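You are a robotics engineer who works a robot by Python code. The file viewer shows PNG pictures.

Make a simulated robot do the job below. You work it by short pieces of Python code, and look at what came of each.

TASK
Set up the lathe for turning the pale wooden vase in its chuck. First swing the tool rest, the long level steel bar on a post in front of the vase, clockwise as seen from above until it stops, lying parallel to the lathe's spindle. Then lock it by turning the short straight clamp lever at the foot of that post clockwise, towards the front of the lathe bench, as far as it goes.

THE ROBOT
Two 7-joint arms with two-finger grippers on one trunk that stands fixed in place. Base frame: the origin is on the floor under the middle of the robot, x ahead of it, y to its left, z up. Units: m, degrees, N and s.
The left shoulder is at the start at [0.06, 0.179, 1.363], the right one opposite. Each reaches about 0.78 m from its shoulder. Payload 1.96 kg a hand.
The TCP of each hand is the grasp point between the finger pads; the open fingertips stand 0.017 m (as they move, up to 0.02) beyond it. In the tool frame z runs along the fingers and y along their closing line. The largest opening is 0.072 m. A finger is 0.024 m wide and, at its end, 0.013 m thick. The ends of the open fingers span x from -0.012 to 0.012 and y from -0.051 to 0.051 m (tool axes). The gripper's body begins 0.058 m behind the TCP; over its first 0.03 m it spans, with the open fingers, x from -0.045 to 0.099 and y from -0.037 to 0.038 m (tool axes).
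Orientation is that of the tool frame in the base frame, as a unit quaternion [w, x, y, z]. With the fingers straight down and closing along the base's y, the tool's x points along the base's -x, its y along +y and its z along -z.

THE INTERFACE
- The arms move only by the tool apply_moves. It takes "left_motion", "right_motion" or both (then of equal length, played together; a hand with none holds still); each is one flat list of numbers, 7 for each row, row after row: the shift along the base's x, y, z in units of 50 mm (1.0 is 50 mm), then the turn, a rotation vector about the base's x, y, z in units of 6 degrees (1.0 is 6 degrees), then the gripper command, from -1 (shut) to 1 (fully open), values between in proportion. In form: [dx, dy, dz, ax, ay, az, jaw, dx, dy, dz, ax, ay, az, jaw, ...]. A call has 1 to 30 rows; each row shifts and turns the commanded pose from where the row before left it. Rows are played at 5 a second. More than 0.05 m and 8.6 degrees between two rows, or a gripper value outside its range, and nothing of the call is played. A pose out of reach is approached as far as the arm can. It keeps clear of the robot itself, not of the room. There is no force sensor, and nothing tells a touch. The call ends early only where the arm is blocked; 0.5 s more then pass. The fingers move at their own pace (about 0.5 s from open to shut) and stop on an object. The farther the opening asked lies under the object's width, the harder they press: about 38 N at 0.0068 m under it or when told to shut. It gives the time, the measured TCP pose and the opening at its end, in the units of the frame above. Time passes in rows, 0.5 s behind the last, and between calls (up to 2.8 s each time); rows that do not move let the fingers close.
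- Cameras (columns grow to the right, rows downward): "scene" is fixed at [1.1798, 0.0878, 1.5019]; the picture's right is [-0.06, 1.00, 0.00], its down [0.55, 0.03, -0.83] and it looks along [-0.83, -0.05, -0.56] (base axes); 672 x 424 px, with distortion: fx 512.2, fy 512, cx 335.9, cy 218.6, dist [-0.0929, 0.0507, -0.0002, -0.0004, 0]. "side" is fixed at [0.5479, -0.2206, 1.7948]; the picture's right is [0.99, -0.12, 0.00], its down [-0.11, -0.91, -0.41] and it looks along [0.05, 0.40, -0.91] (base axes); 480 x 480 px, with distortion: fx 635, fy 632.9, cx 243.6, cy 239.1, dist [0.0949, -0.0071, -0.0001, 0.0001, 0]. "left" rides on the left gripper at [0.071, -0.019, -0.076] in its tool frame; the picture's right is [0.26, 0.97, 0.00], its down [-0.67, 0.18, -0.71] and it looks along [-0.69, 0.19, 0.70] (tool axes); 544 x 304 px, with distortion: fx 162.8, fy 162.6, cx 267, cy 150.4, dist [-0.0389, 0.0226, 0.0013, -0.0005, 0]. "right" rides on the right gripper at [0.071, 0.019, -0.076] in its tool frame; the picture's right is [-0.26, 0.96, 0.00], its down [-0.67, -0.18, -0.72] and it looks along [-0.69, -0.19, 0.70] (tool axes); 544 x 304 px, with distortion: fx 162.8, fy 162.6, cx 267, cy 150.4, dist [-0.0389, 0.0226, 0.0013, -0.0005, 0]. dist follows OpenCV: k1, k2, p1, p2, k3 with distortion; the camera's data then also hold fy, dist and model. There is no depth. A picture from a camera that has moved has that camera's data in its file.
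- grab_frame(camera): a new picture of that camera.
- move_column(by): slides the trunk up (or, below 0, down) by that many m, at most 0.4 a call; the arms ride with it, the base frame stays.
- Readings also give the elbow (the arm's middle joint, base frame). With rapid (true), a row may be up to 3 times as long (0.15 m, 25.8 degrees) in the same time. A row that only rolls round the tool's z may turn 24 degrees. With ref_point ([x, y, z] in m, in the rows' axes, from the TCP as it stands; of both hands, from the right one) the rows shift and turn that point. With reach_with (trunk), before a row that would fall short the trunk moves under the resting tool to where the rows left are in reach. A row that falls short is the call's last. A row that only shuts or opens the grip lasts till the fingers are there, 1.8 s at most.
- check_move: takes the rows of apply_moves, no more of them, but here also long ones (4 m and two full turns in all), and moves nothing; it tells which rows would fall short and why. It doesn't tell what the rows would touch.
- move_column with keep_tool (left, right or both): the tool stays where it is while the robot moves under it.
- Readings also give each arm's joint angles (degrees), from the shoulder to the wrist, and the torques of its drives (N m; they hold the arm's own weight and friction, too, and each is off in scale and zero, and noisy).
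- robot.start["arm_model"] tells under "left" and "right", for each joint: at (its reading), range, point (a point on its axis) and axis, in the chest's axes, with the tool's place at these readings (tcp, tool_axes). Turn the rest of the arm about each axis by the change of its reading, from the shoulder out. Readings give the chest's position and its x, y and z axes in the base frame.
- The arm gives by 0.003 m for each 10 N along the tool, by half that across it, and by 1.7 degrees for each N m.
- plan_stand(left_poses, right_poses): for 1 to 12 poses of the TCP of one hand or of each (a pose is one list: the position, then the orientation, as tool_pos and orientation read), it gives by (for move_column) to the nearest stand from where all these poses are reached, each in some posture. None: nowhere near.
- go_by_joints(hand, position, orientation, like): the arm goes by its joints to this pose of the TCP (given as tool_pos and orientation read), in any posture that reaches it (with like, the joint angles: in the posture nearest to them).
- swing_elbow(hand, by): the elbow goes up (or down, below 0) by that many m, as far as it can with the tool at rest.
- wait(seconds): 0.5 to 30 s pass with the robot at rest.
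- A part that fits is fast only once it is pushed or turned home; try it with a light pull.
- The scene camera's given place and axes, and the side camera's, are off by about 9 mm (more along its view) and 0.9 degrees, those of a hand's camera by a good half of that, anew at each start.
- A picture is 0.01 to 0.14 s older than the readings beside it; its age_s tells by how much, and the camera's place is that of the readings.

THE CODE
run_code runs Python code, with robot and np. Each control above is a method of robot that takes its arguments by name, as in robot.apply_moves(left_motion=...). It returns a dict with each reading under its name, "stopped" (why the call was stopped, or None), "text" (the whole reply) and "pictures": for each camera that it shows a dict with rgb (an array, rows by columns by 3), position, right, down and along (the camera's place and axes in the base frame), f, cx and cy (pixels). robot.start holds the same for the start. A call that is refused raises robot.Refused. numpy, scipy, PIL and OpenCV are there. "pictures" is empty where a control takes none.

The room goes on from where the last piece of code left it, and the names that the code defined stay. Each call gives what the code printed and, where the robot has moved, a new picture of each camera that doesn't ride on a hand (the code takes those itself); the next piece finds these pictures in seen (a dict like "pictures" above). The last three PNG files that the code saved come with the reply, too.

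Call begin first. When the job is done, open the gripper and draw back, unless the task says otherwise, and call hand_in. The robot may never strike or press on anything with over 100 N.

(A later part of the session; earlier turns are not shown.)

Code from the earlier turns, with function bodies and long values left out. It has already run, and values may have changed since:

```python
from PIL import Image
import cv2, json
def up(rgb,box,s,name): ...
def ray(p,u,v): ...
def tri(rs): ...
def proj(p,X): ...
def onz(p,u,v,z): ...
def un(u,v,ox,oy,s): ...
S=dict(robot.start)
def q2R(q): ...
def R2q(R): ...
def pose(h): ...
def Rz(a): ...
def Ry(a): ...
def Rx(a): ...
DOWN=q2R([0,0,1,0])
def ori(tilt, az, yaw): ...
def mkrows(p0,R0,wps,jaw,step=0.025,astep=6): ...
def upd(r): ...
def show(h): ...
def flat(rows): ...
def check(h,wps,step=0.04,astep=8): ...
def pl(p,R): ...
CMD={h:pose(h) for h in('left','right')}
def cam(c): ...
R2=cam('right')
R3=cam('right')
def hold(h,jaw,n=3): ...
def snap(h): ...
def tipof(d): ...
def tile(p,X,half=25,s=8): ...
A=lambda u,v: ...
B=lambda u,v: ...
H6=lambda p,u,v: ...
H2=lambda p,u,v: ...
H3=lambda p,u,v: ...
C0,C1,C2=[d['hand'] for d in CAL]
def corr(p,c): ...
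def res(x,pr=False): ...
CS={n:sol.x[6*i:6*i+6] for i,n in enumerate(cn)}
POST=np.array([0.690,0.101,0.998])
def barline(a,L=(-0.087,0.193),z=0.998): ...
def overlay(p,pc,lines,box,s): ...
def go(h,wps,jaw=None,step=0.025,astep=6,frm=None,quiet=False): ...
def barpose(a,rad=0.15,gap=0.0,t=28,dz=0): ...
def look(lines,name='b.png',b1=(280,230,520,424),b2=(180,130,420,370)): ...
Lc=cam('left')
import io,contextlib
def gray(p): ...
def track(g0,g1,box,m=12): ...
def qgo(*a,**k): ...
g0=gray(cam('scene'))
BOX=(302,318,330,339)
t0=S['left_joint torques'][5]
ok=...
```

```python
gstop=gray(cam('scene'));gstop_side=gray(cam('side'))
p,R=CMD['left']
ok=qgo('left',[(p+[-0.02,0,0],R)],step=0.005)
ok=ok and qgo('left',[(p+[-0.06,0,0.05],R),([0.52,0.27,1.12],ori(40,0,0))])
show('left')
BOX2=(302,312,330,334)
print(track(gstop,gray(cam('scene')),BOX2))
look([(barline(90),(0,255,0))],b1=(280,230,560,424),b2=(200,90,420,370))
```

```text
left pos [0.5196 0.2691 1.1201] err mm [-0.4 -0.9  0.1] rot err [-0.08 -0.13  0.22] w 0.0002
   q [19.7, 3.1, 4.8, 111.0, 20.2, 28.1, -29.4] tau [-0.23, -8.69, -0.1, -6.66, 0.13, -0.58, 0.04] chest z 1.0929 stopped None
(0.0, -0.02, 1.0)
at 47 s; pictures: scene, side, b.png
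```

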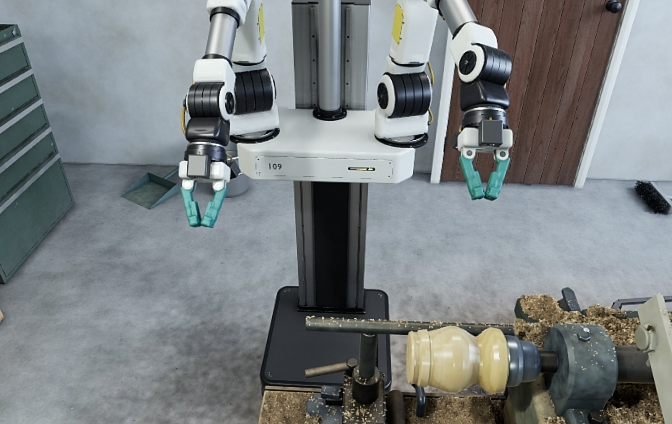

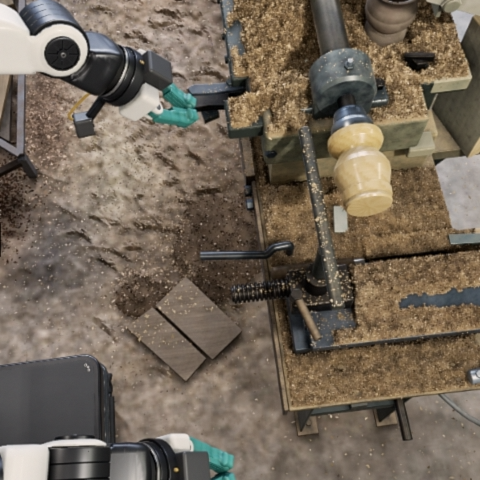

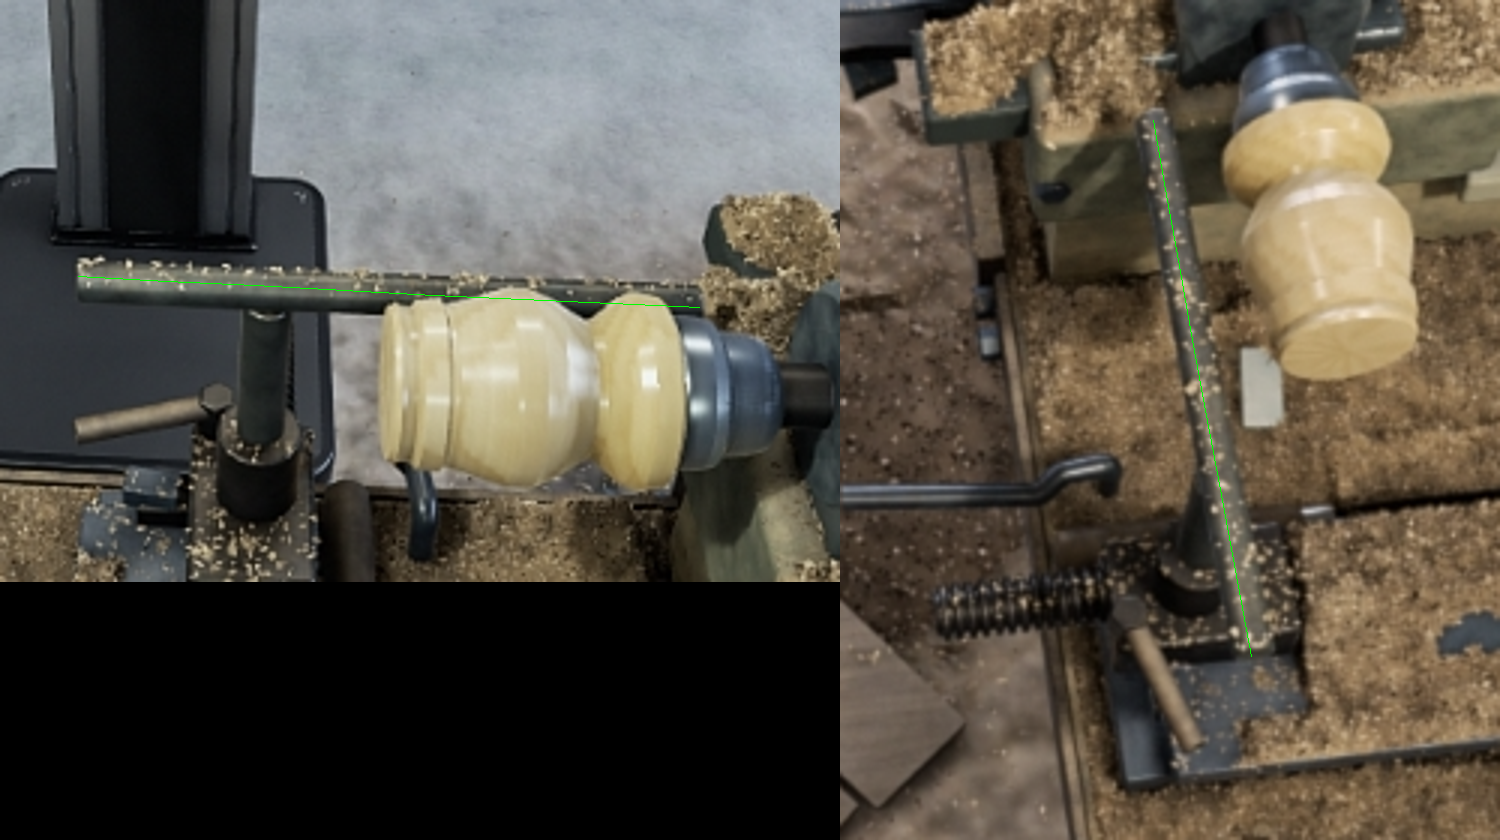

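```python
def T(*os_): return tri([ray(corr(p,CS[c]),*uv) for c,p,uv in os_])
print('block corner',T(B(695,800),H6(R3,428,457),H6(R2,468,448)))
print('plate corner',T(B(530,992),H6(R3,460,100),H6(R2,487,183)))
print('foot corner',T(B(462,1010),H6(R2,565,70)))
up(R3['rgb'],(300,40,480,190),6,'a.png')
Rs=cv2.convertScaleAbs(np.uint8(255*(C0['rgb']/255.)**0.55));up(Rs,(270,0,510,130),6,'c.png')
```

```text
block corner (array([0.7458, 0.072 , 0.844 ]), [0.0017, 0.0015, 0.0007])
plate corner (array([0.6745, 0.0115, 0.8079]), [0.0008, 0.0011, 0.0004])
foot corner (array([0.6512, 0.0168, 0.7654]), [0.0003, 0.0003])
at 47 s; pictures: a.png, c.png
```

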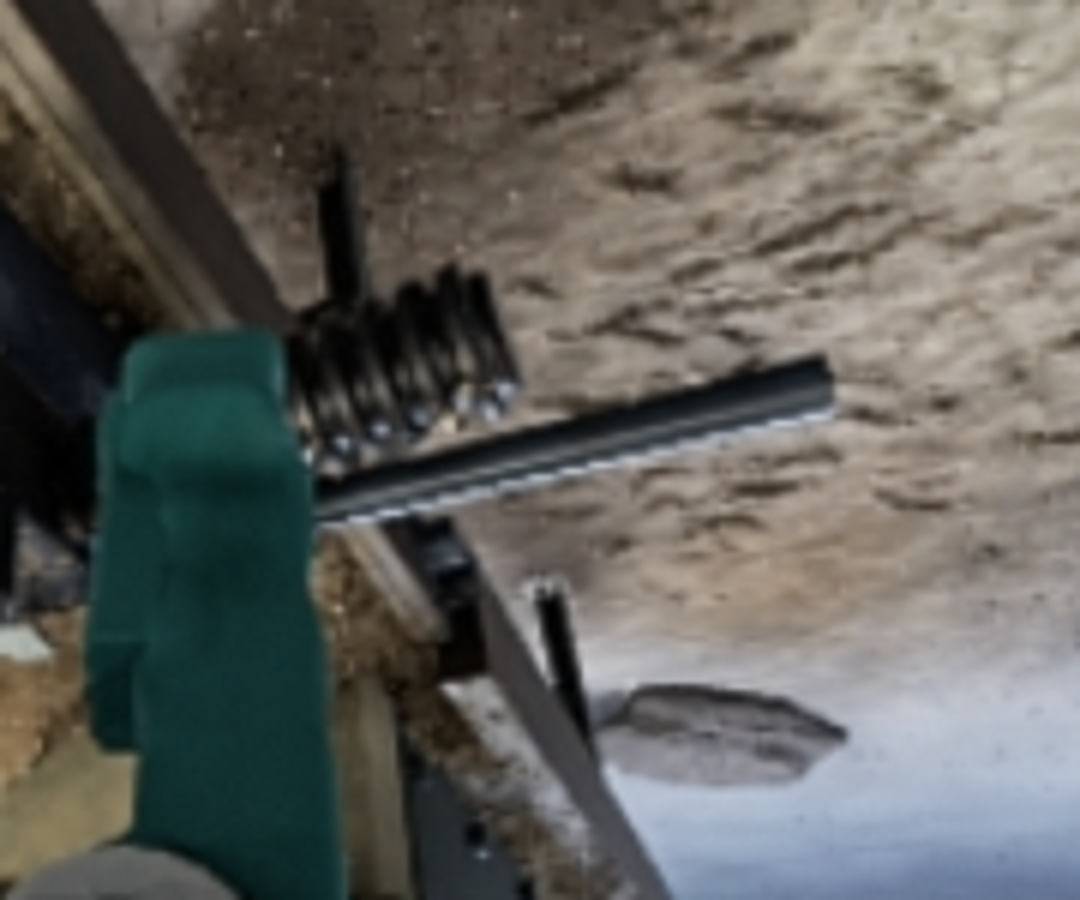

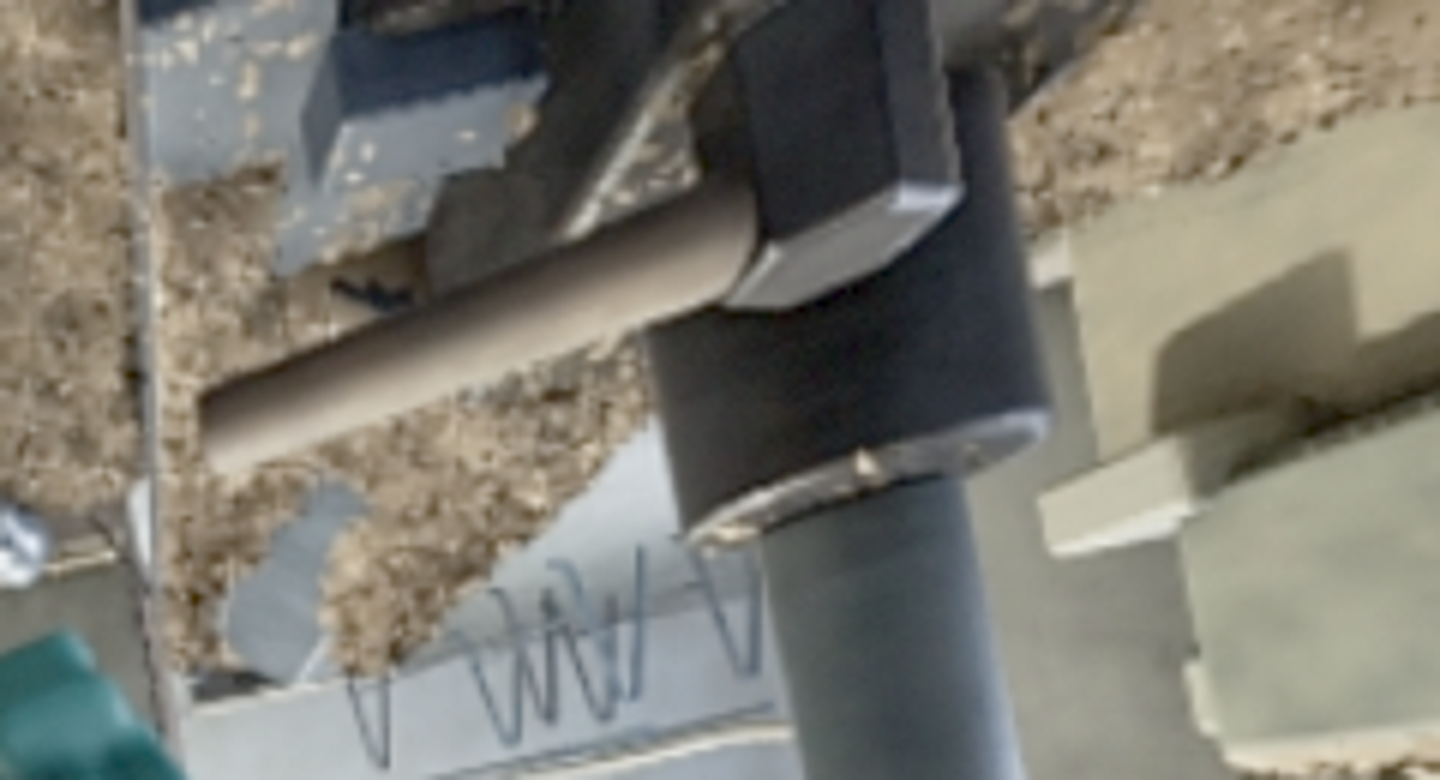

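```python
print('screw end',T(B(205,778),('right',R3,un(500,335,300,40,6))))
print('bent handle end',T(B(80,622),('right',R3,un(830,380,300,40,6)),H3(R2,1163,305)))
print('nub',T(('right',C0,un(342,120,270,0,6)),H6(R3,535,245),H6(R2,537,283)))
PIV=np.array([0.6542,0.079,0.873]);A0=-72.3
def levpose(a,t,rad=0.052,back=0.0):
    u=np.array([np.cos(np.radians(a)),np.sin(np.radians(a)),0])
    R=ori(t,a+90,a+180)
    return PIV+rad*u+R.apply([0,0,-back]),R
def clearance(p,R):
    # distance of the bar's axis from a generous hand model (box body + round wrist)
    pts=np.array([POST+[0,t,0] for t in np.linspace(-0.087,0.19,60)]+[POST-[0,0,t] for t in np.linspace(0,0.1,20)])
    q=R.inv().apply(pts-p)
    lo=np.array([-0.05,-0.042,-0.25]);hi=np.array([0.05,0.042,-0.055])
    return float(np.min(np.linalg.norm(np.maximum(0,np.maximum(lo-q,q-hi)),axis=1)))-0.011
for t in(30,35,40): print(t,[round(clearance(*levpose(a,t)),3) for a in(A0,-90,-110,-130,-150,-180)])
for t in(0,10,20): print(t,[round(clearance(*levpose(a,t)),3) for a in(A0,-90,-110,-130,-150,-180)])
wp=[([0.56,-0.05,1.0],levpose(A0,36)[1]),levpose(A0,36,back=0.06),levpose(A0,36)]
check('right',wp+[levpose(a,36) for a in(-90,-110,-130)])
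```

```text
screw end (array([0.557 , 0.1053, 0.8343]), [0.0007, 0.0007])
bent handle end (array([0.5122, 0.1927, 0.7999]), [0.0009, 0.0013, 0.0019])
nub (array([0.6675, 0.0334, 0.8384]), [0.0002, 0.0019, 0.0017])
30 [0.022, 0.025, 0.028, 0.031, 0.033, 0.027]
35 [0.029, 0.03, 0.031, 0.032, 0.033, 0.027]
40 [0.035, 0.035, 0.035, 0.034, 0.033, 0.027]
0 [-0.011, -0.011, -0.011, -0.006, 0.006, 0.027]
10 [-0.011, 0.004, 0.006, 0.01, 0.016, 0.027]
20 [0.003, 0.017, 0.024, 0.025, 0.026, 0.027]
every row is in reach
at 47 s; pictures: scene, side
```

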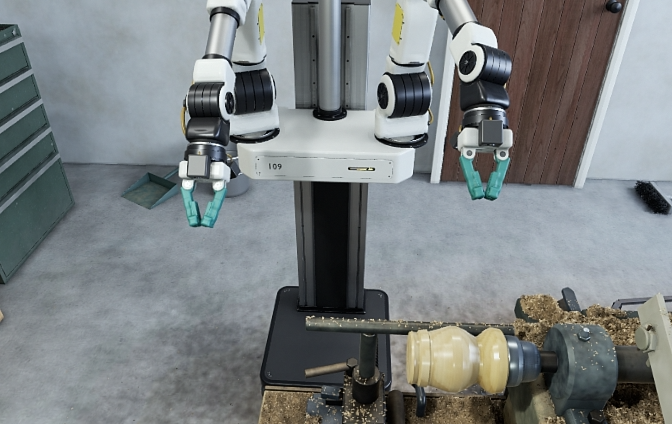

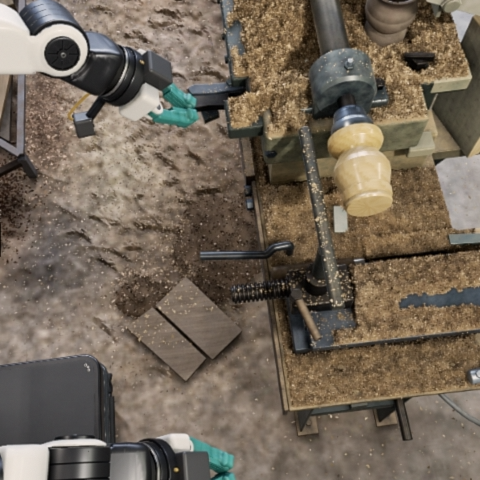

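```python
TL=34
ok=qgo('right',[([0.56,-0.05,1.0],levpose(A0,TL)[1])],jaw=0.0)
ok=ok and qgo('right',[([0.60,0.01,0.95],levpose(A0,TL)[1]),levpose(A0,TL,back=0.04)],step=0.012)
show('right');print(clearance(*pose('right')))
def levline(a):
    u=np.array([np.cos(np.radians(a)),np.sin(np.radians(a)),0]);return np.array([PIV+t*u for t in np.linspace(0,0.0726,5)])
def handlook(lines,name='a.png',box=(130,20,410,230),s=4):
    c=cam('right');c2=dict(c);c2['rgb']=np.uint8(255*(c['rgb']/255.)**0.7)
    Image.fromarray(overlay(c2,corr(c,CS['right']),lines,box,s)).save(name);return c
R4=handlook([(levline(A0),(255,0,0))])
look([(levline(A0),(255,0,0))],b1=(230,230,450,424),b2=(180,200,400,420))
```

```text
right pos [0.6472 0.0222 0.9067] err mm [-1.5 -0.5  0.5] rot err [-0.18  0.19  0.03] w 0.036
   q [-15.8, 54.7, 5.3, 71.7, -12.1, 20.1, -80.2] tau [-0.61, -16.59, 0.3, -7.93, 0.01, -0.93, 0.04] chest z 1.094 stopped None
0.029536654283507168
at 55 s; pictures: scene, side, a.png, b.png
```

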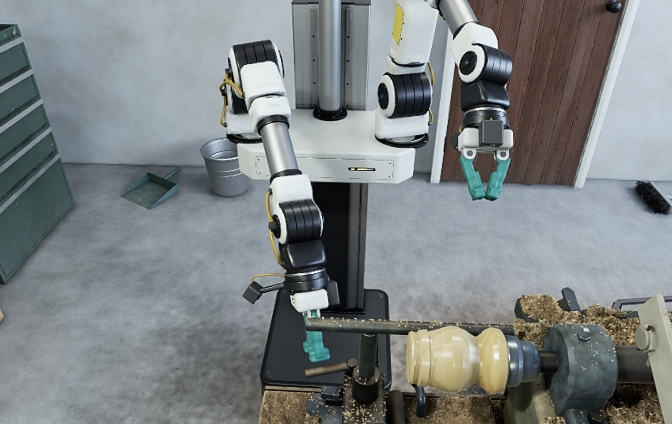

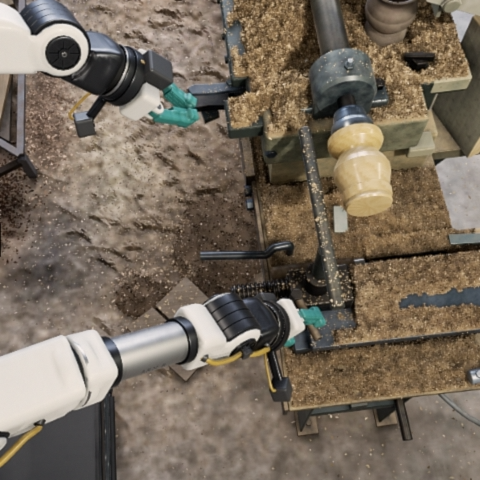

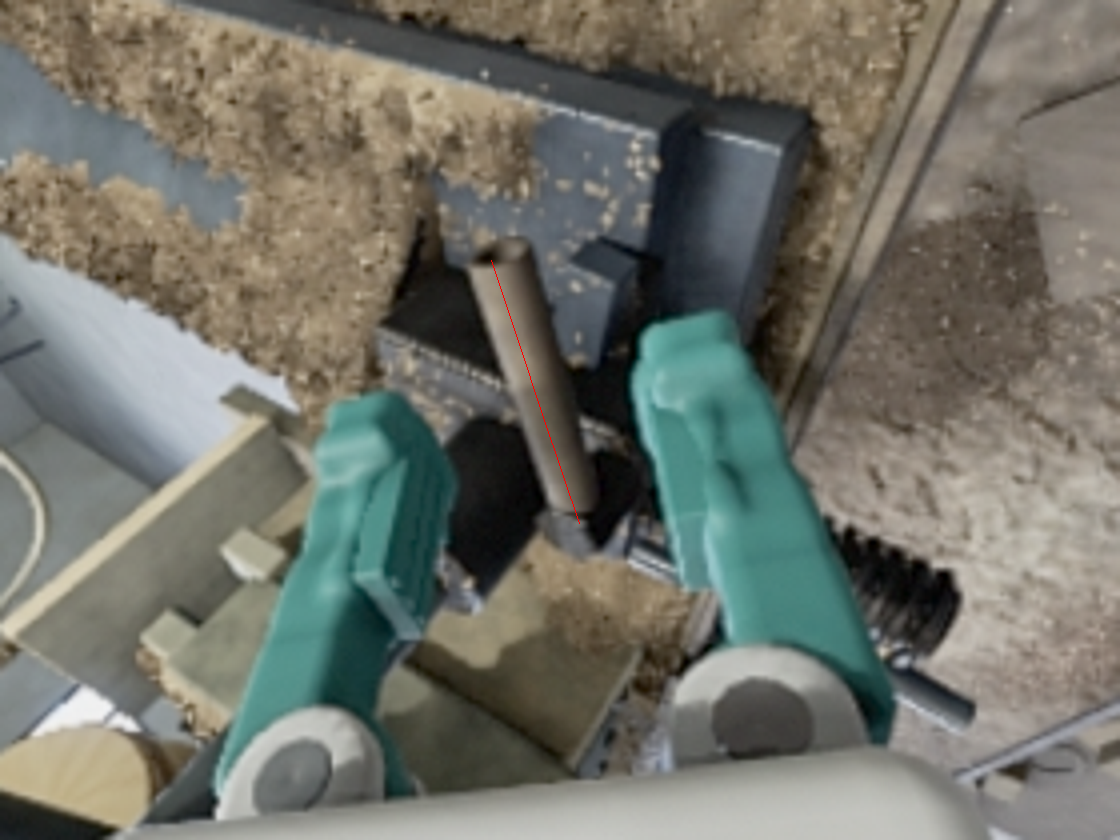

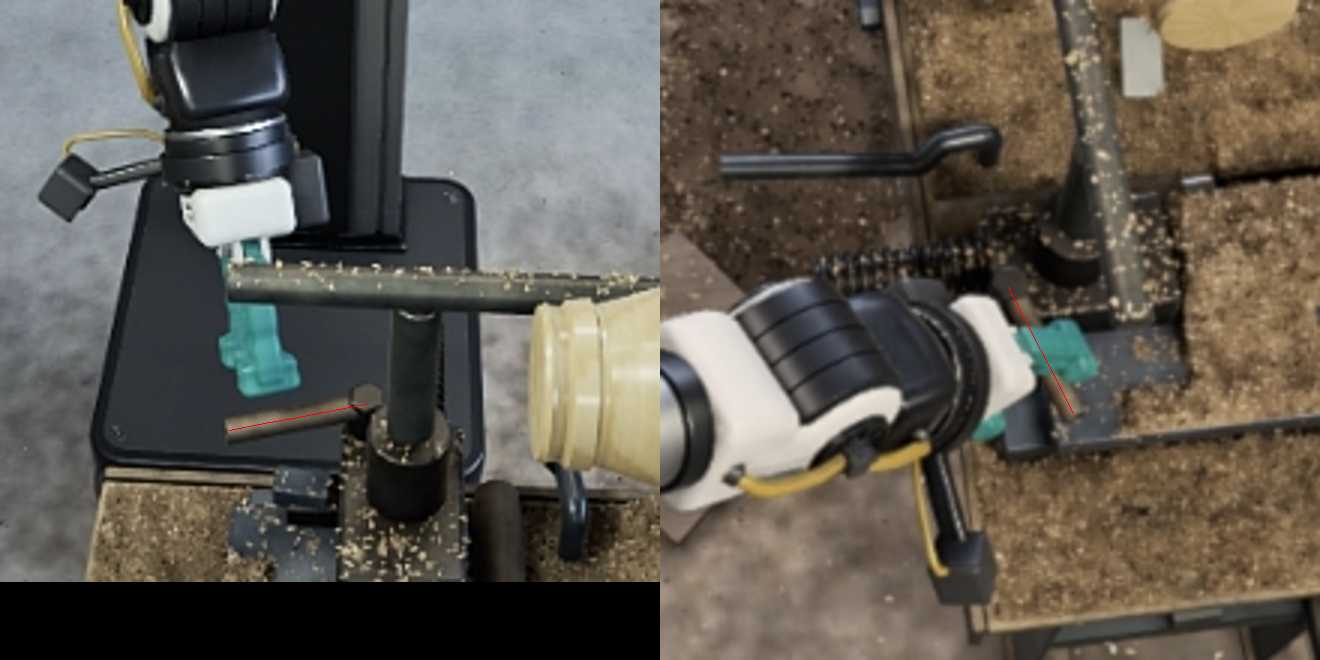

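```python
ok=qgo('right',[levpose(A0,TL,back=0.0)],step=0.008)
show('right')
R5=handlook([(levline(A0),(255,0,0))],'c.png')
if ok:
    hold('right',-0.5,3); hold('right',-1,3)
R6=handlook([(levline(A0),(255,0,0))])
look([(levline(A0),(255,0,0))],b1=(230,230,450,424),b2=(180,200,400,420))
print(track(gstop,gray(cam('scene')),(335,314,365,338)))
```

```text
right pos [0.6703 0.0286 0.8727] err mm [ 0.3 -0.9 -0.3] rot err [-0.06  0.1  -0.01] w 0.036
   q [-16.0, 64.7, 5.8, 59.6, -12.5, 22.2, -80.9] tau [-0.26, -17.52, 0.62, -7.88, 0.04, -0.94, 0.03] chest z 1.094 stopped None
right pos [0.6692 0.0289 0.8738] err mm [-0.8 -0.6  0.8] rot err [-0.11  0.28  0.06] w 0.018
   q [-16.0, 64.4, 5.7, 60.0, -12.5, 22.0, -80.8] tau [-0.18, -17.06, 0.74, -8.14, 0.06, -0.85, -0.01] chest z 1.094 stopped None
right pos [0.6703 0.0298 0.8731] err mm [0.3 0.3 0.1] rot err [ 0.26  0.44 -0.41] w 0.0063
   q [-16.1, 64.6, 5.6, 59.6, -12.2, 22.4, -80.3] tau [0.13, -17.39, 0.3, -7.93, -0.29, -0.64, -0.32] chest z 1.094 stopped None
(-0.02, -0.03, 0.97)
at 58 s; pictures: scene, side, c.png, a.png, b.png
```

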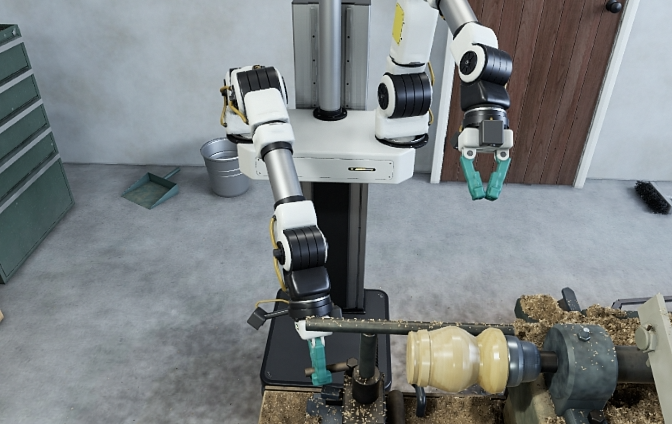

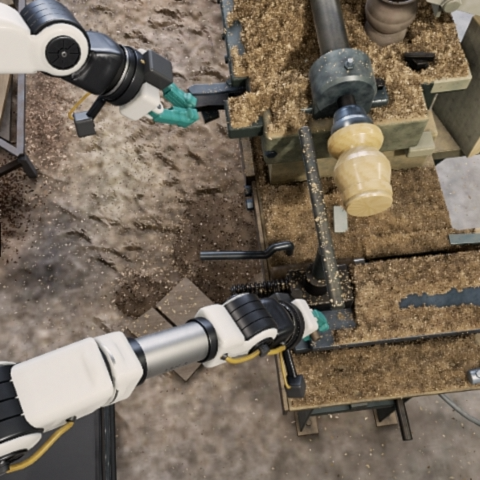

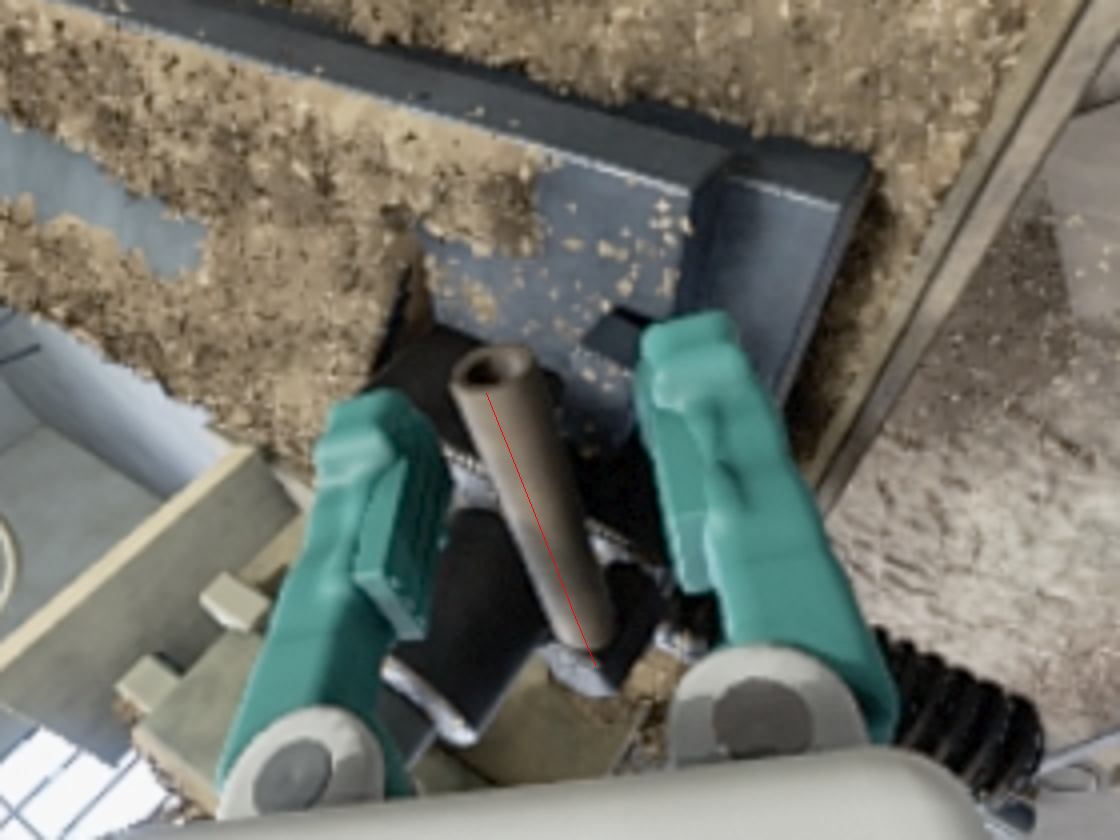

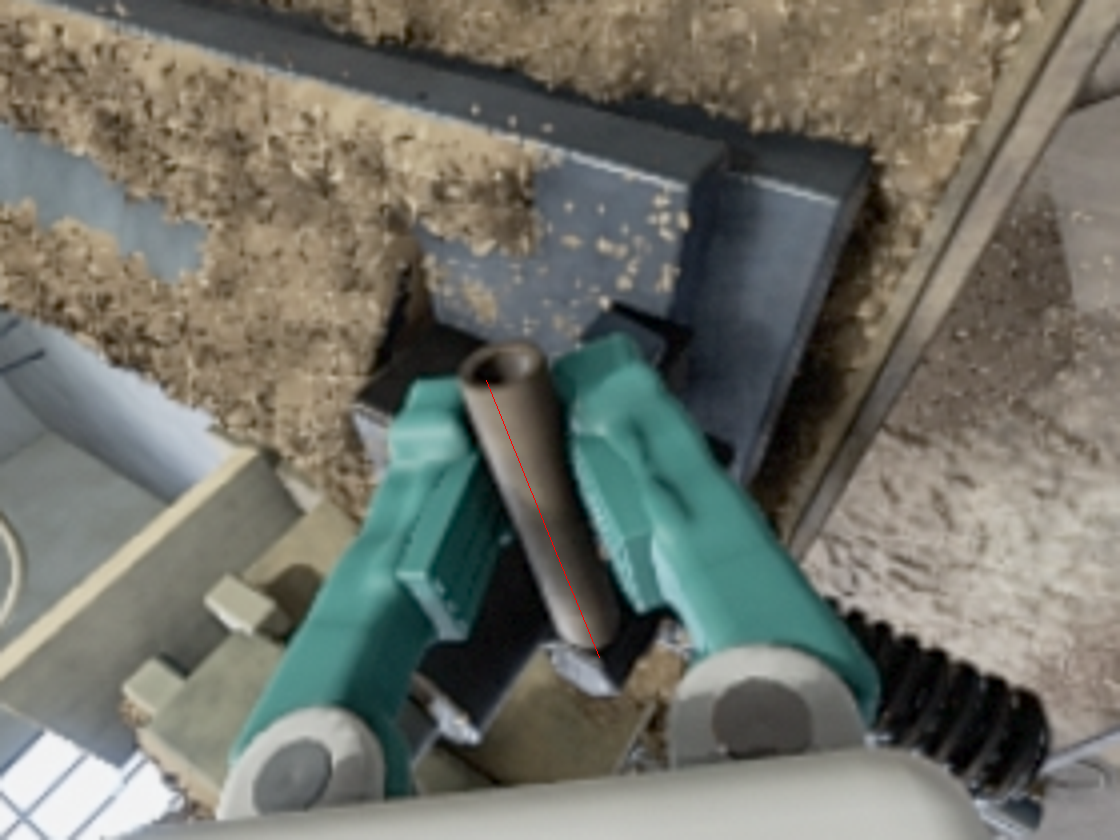

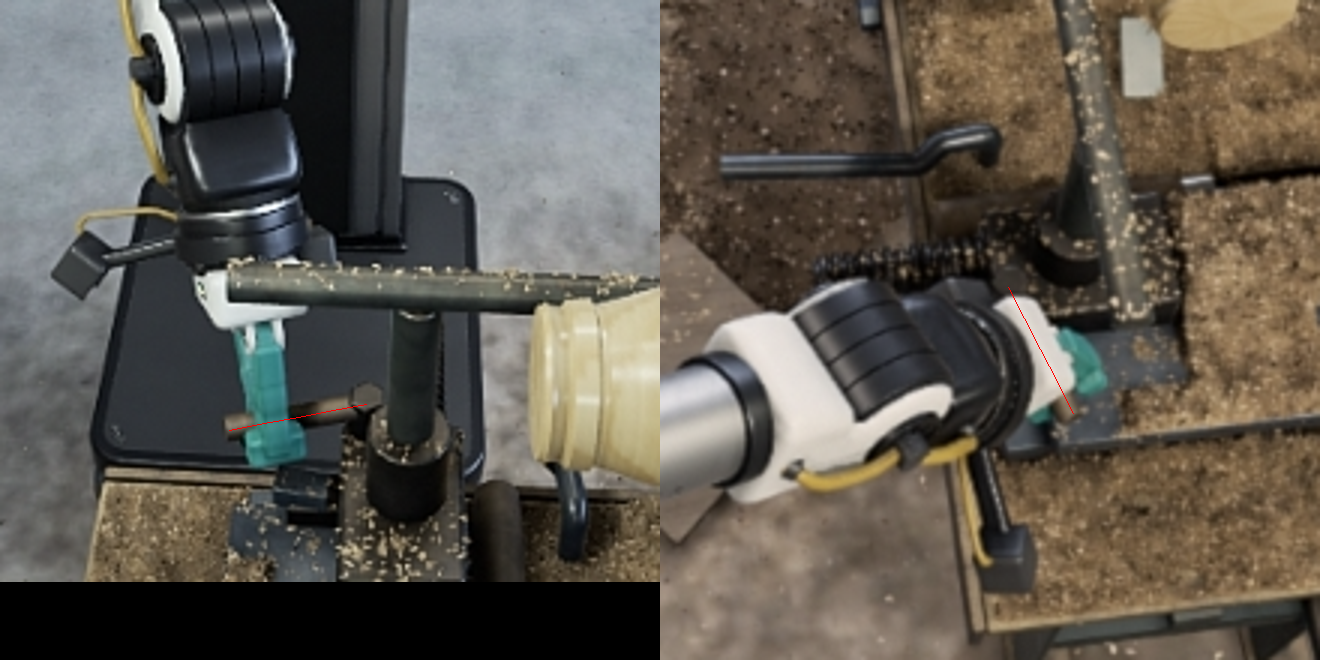

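```python
def turn(angs,fn,lim=2.0,ref=None):
    ref=np.array(ref if ref is not None else [0,-0.9,0])
    for a in angs:
        ok=qgo('right',[fn(a)],step=0.003,astep=3)
        p,R=pose('right');tau=np.array(S['right_joint torques'])
        d=p-PIV
        print(round(a,1),'meas ang %.1f r %.4f'%(np.degrees(np.arctan2(d[1],d[0])),np.hypot(d[0],d[1])),np.round((p-CMD['right'][0])*1000,1),np.round((R*CMD['right'][1].inv()).as_rotvec(degrees=True),2),tau.tolist(),S['right_grip_width'])
        if not ok or np.linalg.norm(tau[4:]-ref)>lim: print('halt');break
    return a
a=turn([-76,-80,-85,-90,-95,-100,-105],lambda a:levpose(a,TL))
R7=handlook([(levline(a),(255,0,0))])
look([(levline(a),(255,0,0))],b1=(230,230,450,424),b2=(180,200,400,420))
show('right')
```

```text
-76 meas ang -73.7 r 0.0503 [1.5 2.2 0.8] [ 0.18 -0.03  0.15] [-0.93, -16.12, 0.3, -5.13, -0.09, 0.46, -0.14] 0.006
-80 meas ang -78.7 r 0.0520 [1.2 0.2 1. ] [ 0.2  -0.31 -0.03] [-0.02, -15.2, -1.34, -3.85, -0.2, 1.16, -0.23] 0.006
halt
right pos [0.6644 0.028  0.874 ] err mm [1.2 0.2 1. ] rot err [ 0.2  -0.31 -0.03] w 0.006
   q [-23.3, 62.9, -4.8, 62.7, -7.0, 20.7, -71.7] tau [-0.02, -15.2, -1.34, -3.85, -0.2, 1.16, -0.23] chest z 1.0924 stopped None
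at 60 s; pictures: scene, side, a.png, b.png
```

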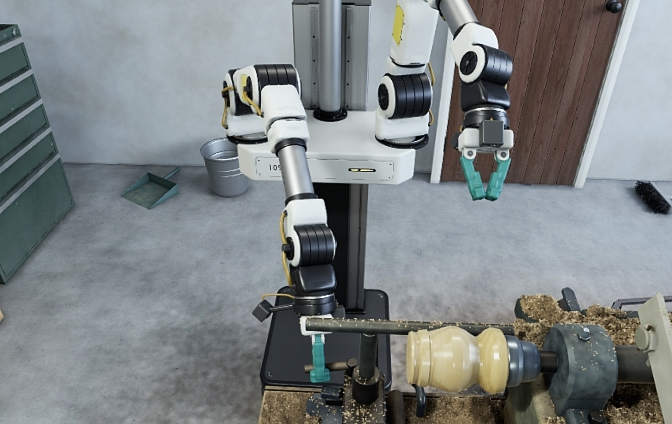

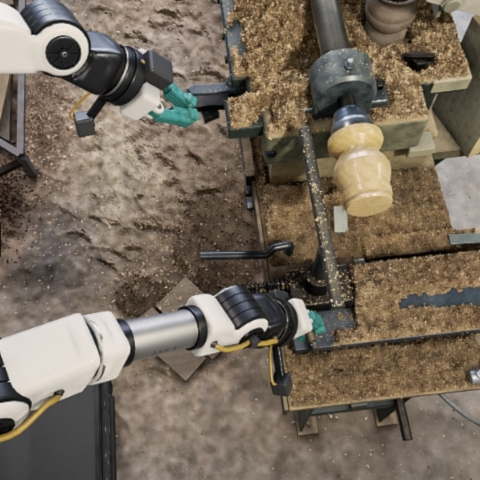

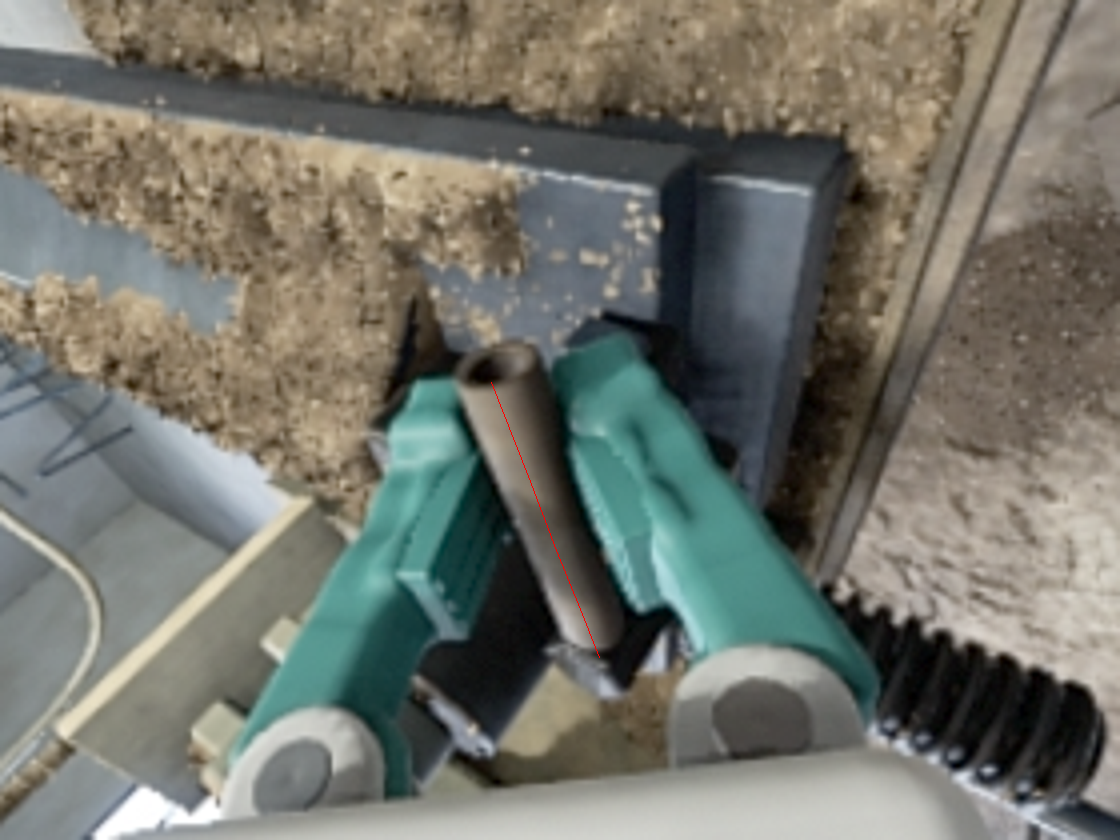

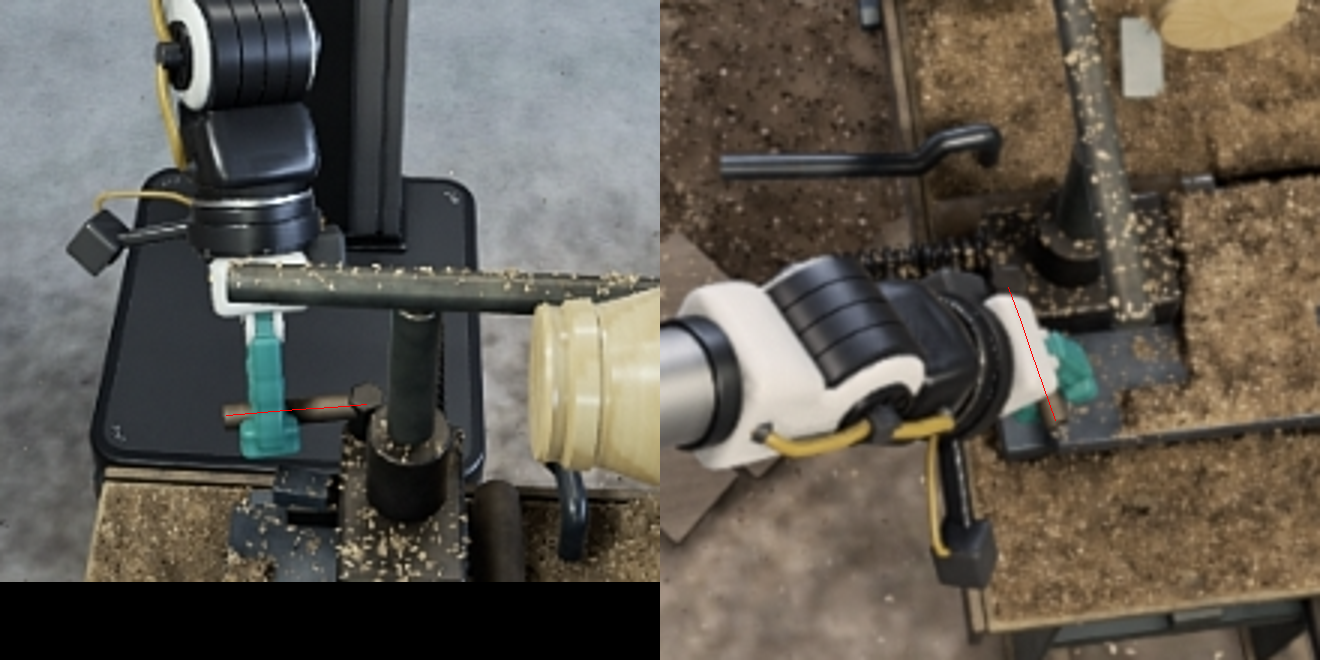

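```python
a=turn([-84,-88,-92,-96,-100,-104,-108,-112],lambda a:levpose(a,TL),lim=4.0)
R7=handlook([(levline(a),(255,0,0))])
look([(levline(a),(255,0,0))],b1=(230,230,450,424),b2=(180,200,400,420))
show('right')
```

```text
-84 meas ang -81.1 r 0.0521 [2.7 0.2 0.7] [ 0.22 -0.19  0.26] [0.5, -16.4, -2.68, -4.66, -0.17, 0.93, -0.14] 0.006
-88 meas ang -86.1 r 0.0509 [1.7 1.2 0. ] [ 0.32 -0.2   0.3 ] [-0.7, -14.56, -1.73, -3.84, -0.19, 1.33, -0.25] 0.006
-92 meas ang -89.7 r 0.0516 [2.1 0.4 1.2] [ 0.28 -0.39 -0.03] [-0.18, -15.68, -3.04, -5.28, -0.06, 0.9, -0.03] 0.006
-96 meas ang -93.4 r 0.0513 [2.4 0.5 2.5] [ 0.4  -0.27  0.2 ] [-0.12, -15.42, -3.21, -3.34, -0.1, 1.3, -0.05] 0.006
-100 meas ang -100.0 r 0.0507 [0.2 1.3 0.3] [ 0.21 -0.29  0.06] [0.1, -15.8, -4.5, -5.04, -0.36, 1.33, -0.13] 0.006
-104 meas ang -103.7 r 0.0497 [0.8 2.2 0.9] [ 0.28 -0.32  0.17] [0.11, -14.46, -3.95, -2.05, -0.33, 1.9, -0.2] 0.006
-108 meas ang -105.9 r 0.0495 [2.5 1.9 0.9] [ 0.25 -0.34  0.31] [0.62, -13.21, -3.98, -0.37, -0.16, 2.89, -0.08] 0.006
-112 meas ang -110.8 r 0.0492 [2.  2.2 0.7] [ 0.3  -0.21  0.29] [0.11, -14.46, -4.31, -2.6, -0.1, 2.48, -0.11] 0.006
right pos [0.6367 0.033  0.8737] err mm [2.  2.2 0.7] rot err [ 0.3  -0.21  0.29] w 0.006
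   q [-42.7, 67.2, -28.8, 60.9, -3.0, 34.3, -30.3] tau [0.11, -14.46, -4.31, -2.6, -0.1, 2.48, -0.11] chest z 1.0907 stopped None
at 66 s; pictures: scene, side, a.png, b.png
```

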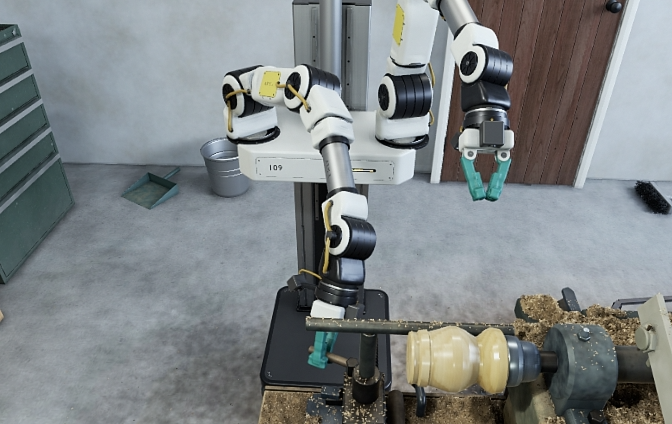

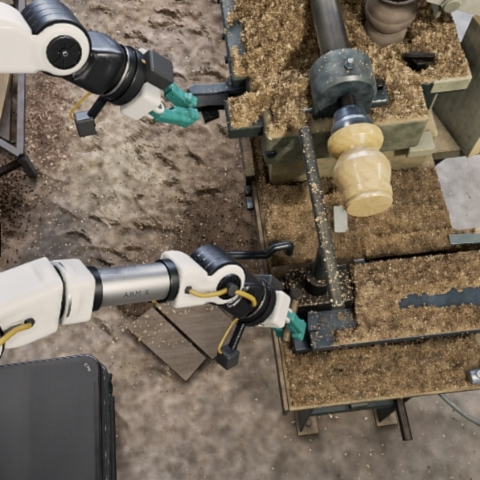

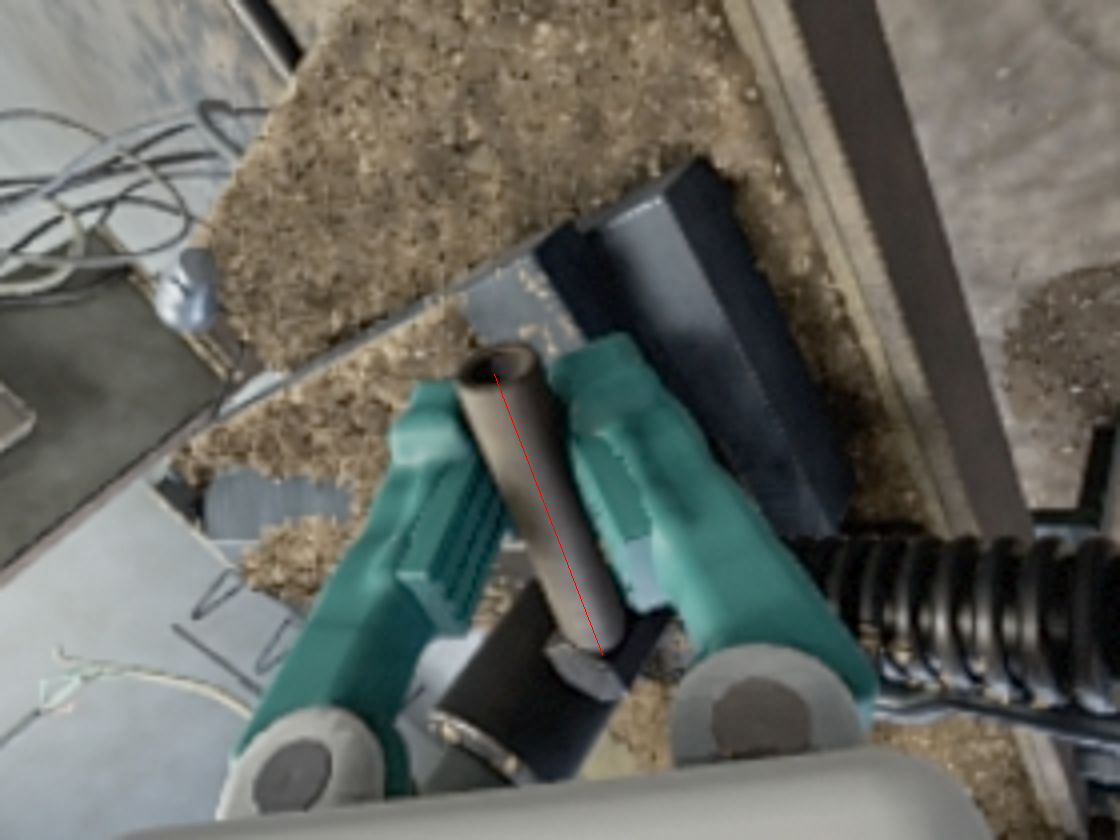

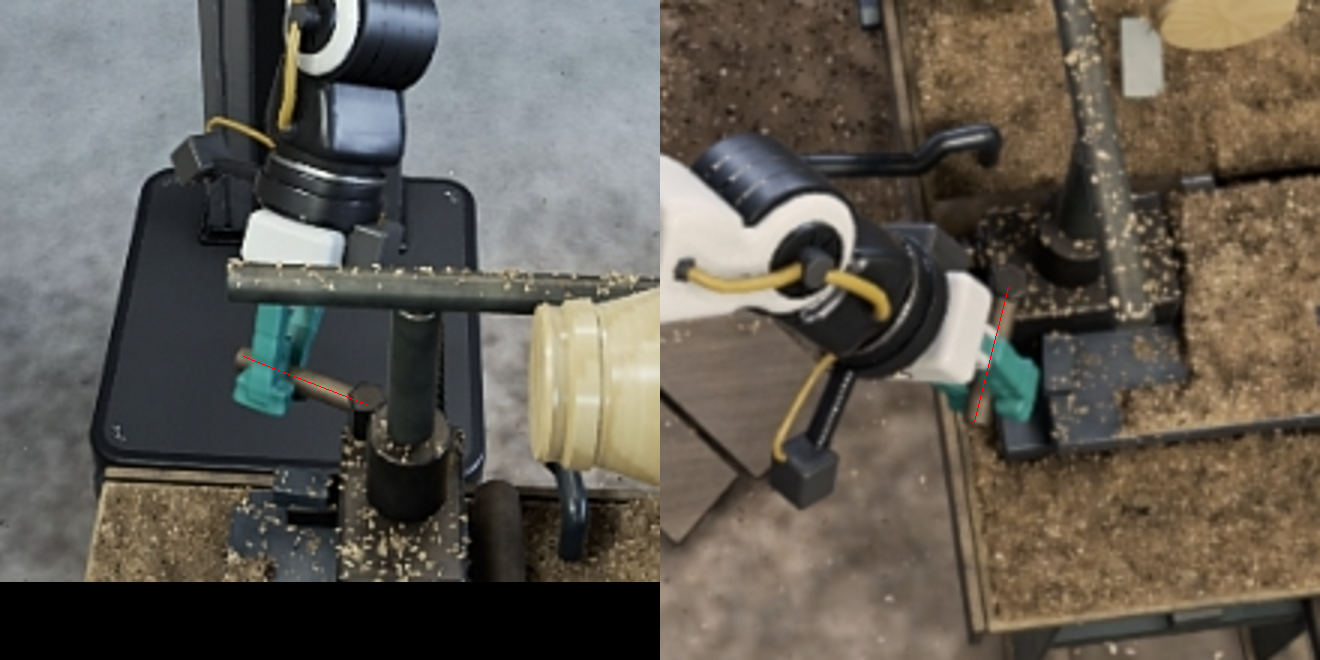

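```python
def lev2(a,rad=0.056,pitch=24,roll=-8,back=0.0,dz=0.0005):
    u=np.array([np.cos(np.radians(a)),np.sin(np.radians(a)),0])
    R=Rz(a+180)*Rx(roll)*Ry(-pitch)*DOWN
    return PIV+rad*u+R.apply([0,0,-back])+[0,0,dz],R
print([round(clearance(*lev2(a)),3) for a in(-110,-130,-150,-165,-180)])
ok=qgo('right',[levpose(-110,TL)],step=0.003)
hold('right',-0.05,3)
check('right',[lev2(a) for a in(-110,-130,-150,-165,-180)])
R8=handlook([(levline(-110),(255,0,0))])
```

```text
[0.019, 0.037, 0.053, 0.062, 0.058]
right pos [0.6345 0.0291 0.8724] err mm [-1.9 -1.  -0.6] rot err [0.05 0.19 0.17] w 0.0339
   q [-42.0, 66.6, -27.8, 61.9, -3.4, 33.2, -32.6] tau [0.03, -15.9, -4.04, -7.35, -0.17, -0.34, 0.0] chest z 1.0909 stopped None
every row is in reach
at 68 s; pictures: scene, side, a.png
```

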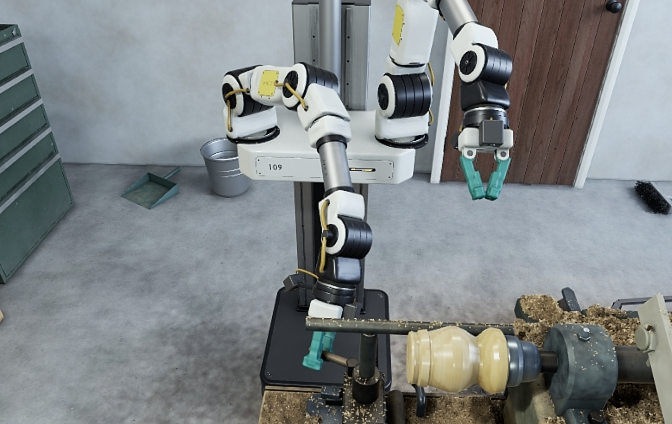

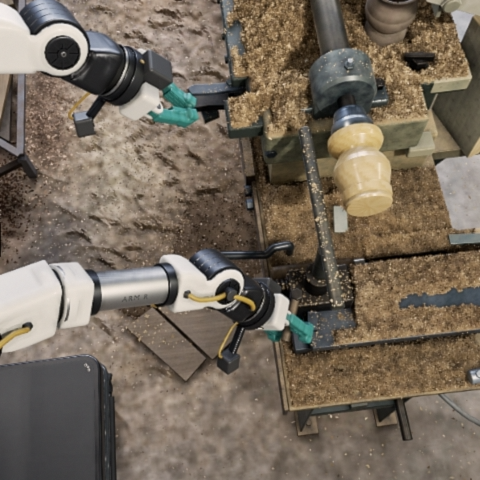

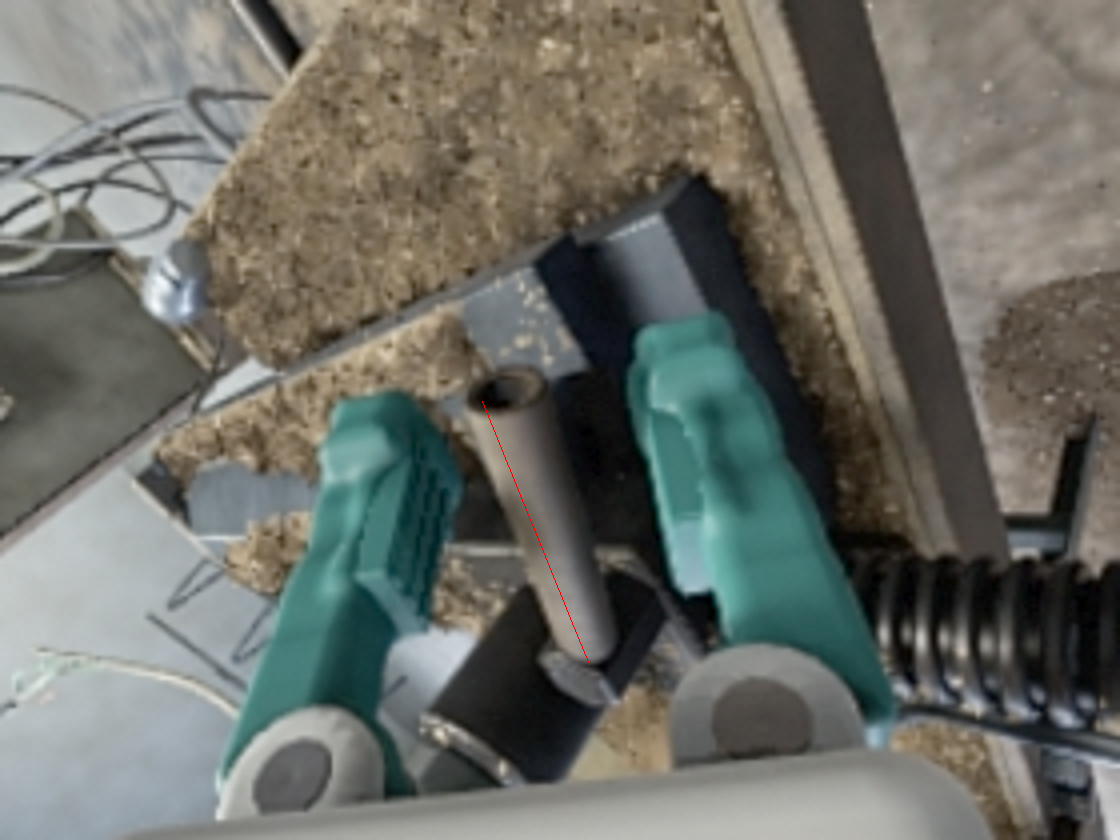

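```python
ok=qgo('right',[lev2(-112,pitch=20,roll=-25),lev2(-112,roll=-11)],astep=4)
show('right')
R9=handlook([(levline(-112),(255,0,0))],'c.png')
if ok:
    hold('right',-0.5,3); hold('right',-1,3)
R10=handlook([(levline(-112),(255,0,0))])
look([(levline(-112),(255,0,0))],b1=(230,230,450,424),b2=(180,200,400,420))
print(track(gstop,gray(cam('scene')),(375,316,402,338)))
```

```text
right pos [0.6321 0.0259 0.8734] err mm [-1.1 -1.2 -0.1] rot err [-0.04  0.12 -0.15] w 0.0339
   q [-10.4, 61.6, 9.9, 63.3, 8.5, 33.1, -63.1] tau [0.03, -16.32, 1.83, -8.12, 0.31, -0.49, 0.06] chest z 1.0909 stopped None
right pos [0.6321 0.0257 0.8735] err mm [-1.1 -1.4  0. ] rot err [-0.02  0.28 -0.12] w 0.0179
   q [-10.4, 61.6, 9.9, 63.2, 8.5, 33.2, -63.0] tau [-0.23, -16.61, 1.78, -7.84, 0.25, -0.52, 0.0] chest z 1.0909 stopped None
right pos [0.6329 0.0263 0.8723] err mm [-0.3 -0.8 -1.2] rot err [-0.02  0.28 -0.12] w 0.0076
   q [-10.5, 61.7, 9.7, 62.9, 8.5, 33.3, -62.8] tau [-0.71, -17.36, 2.54, -7.48, 0.38, -0.03, -0.01] chest z 1.0913 stopped None
(0.03, -0.0, 1.0)
at 73 s; pictures: scene, side, c.png, a.png, b.png
```

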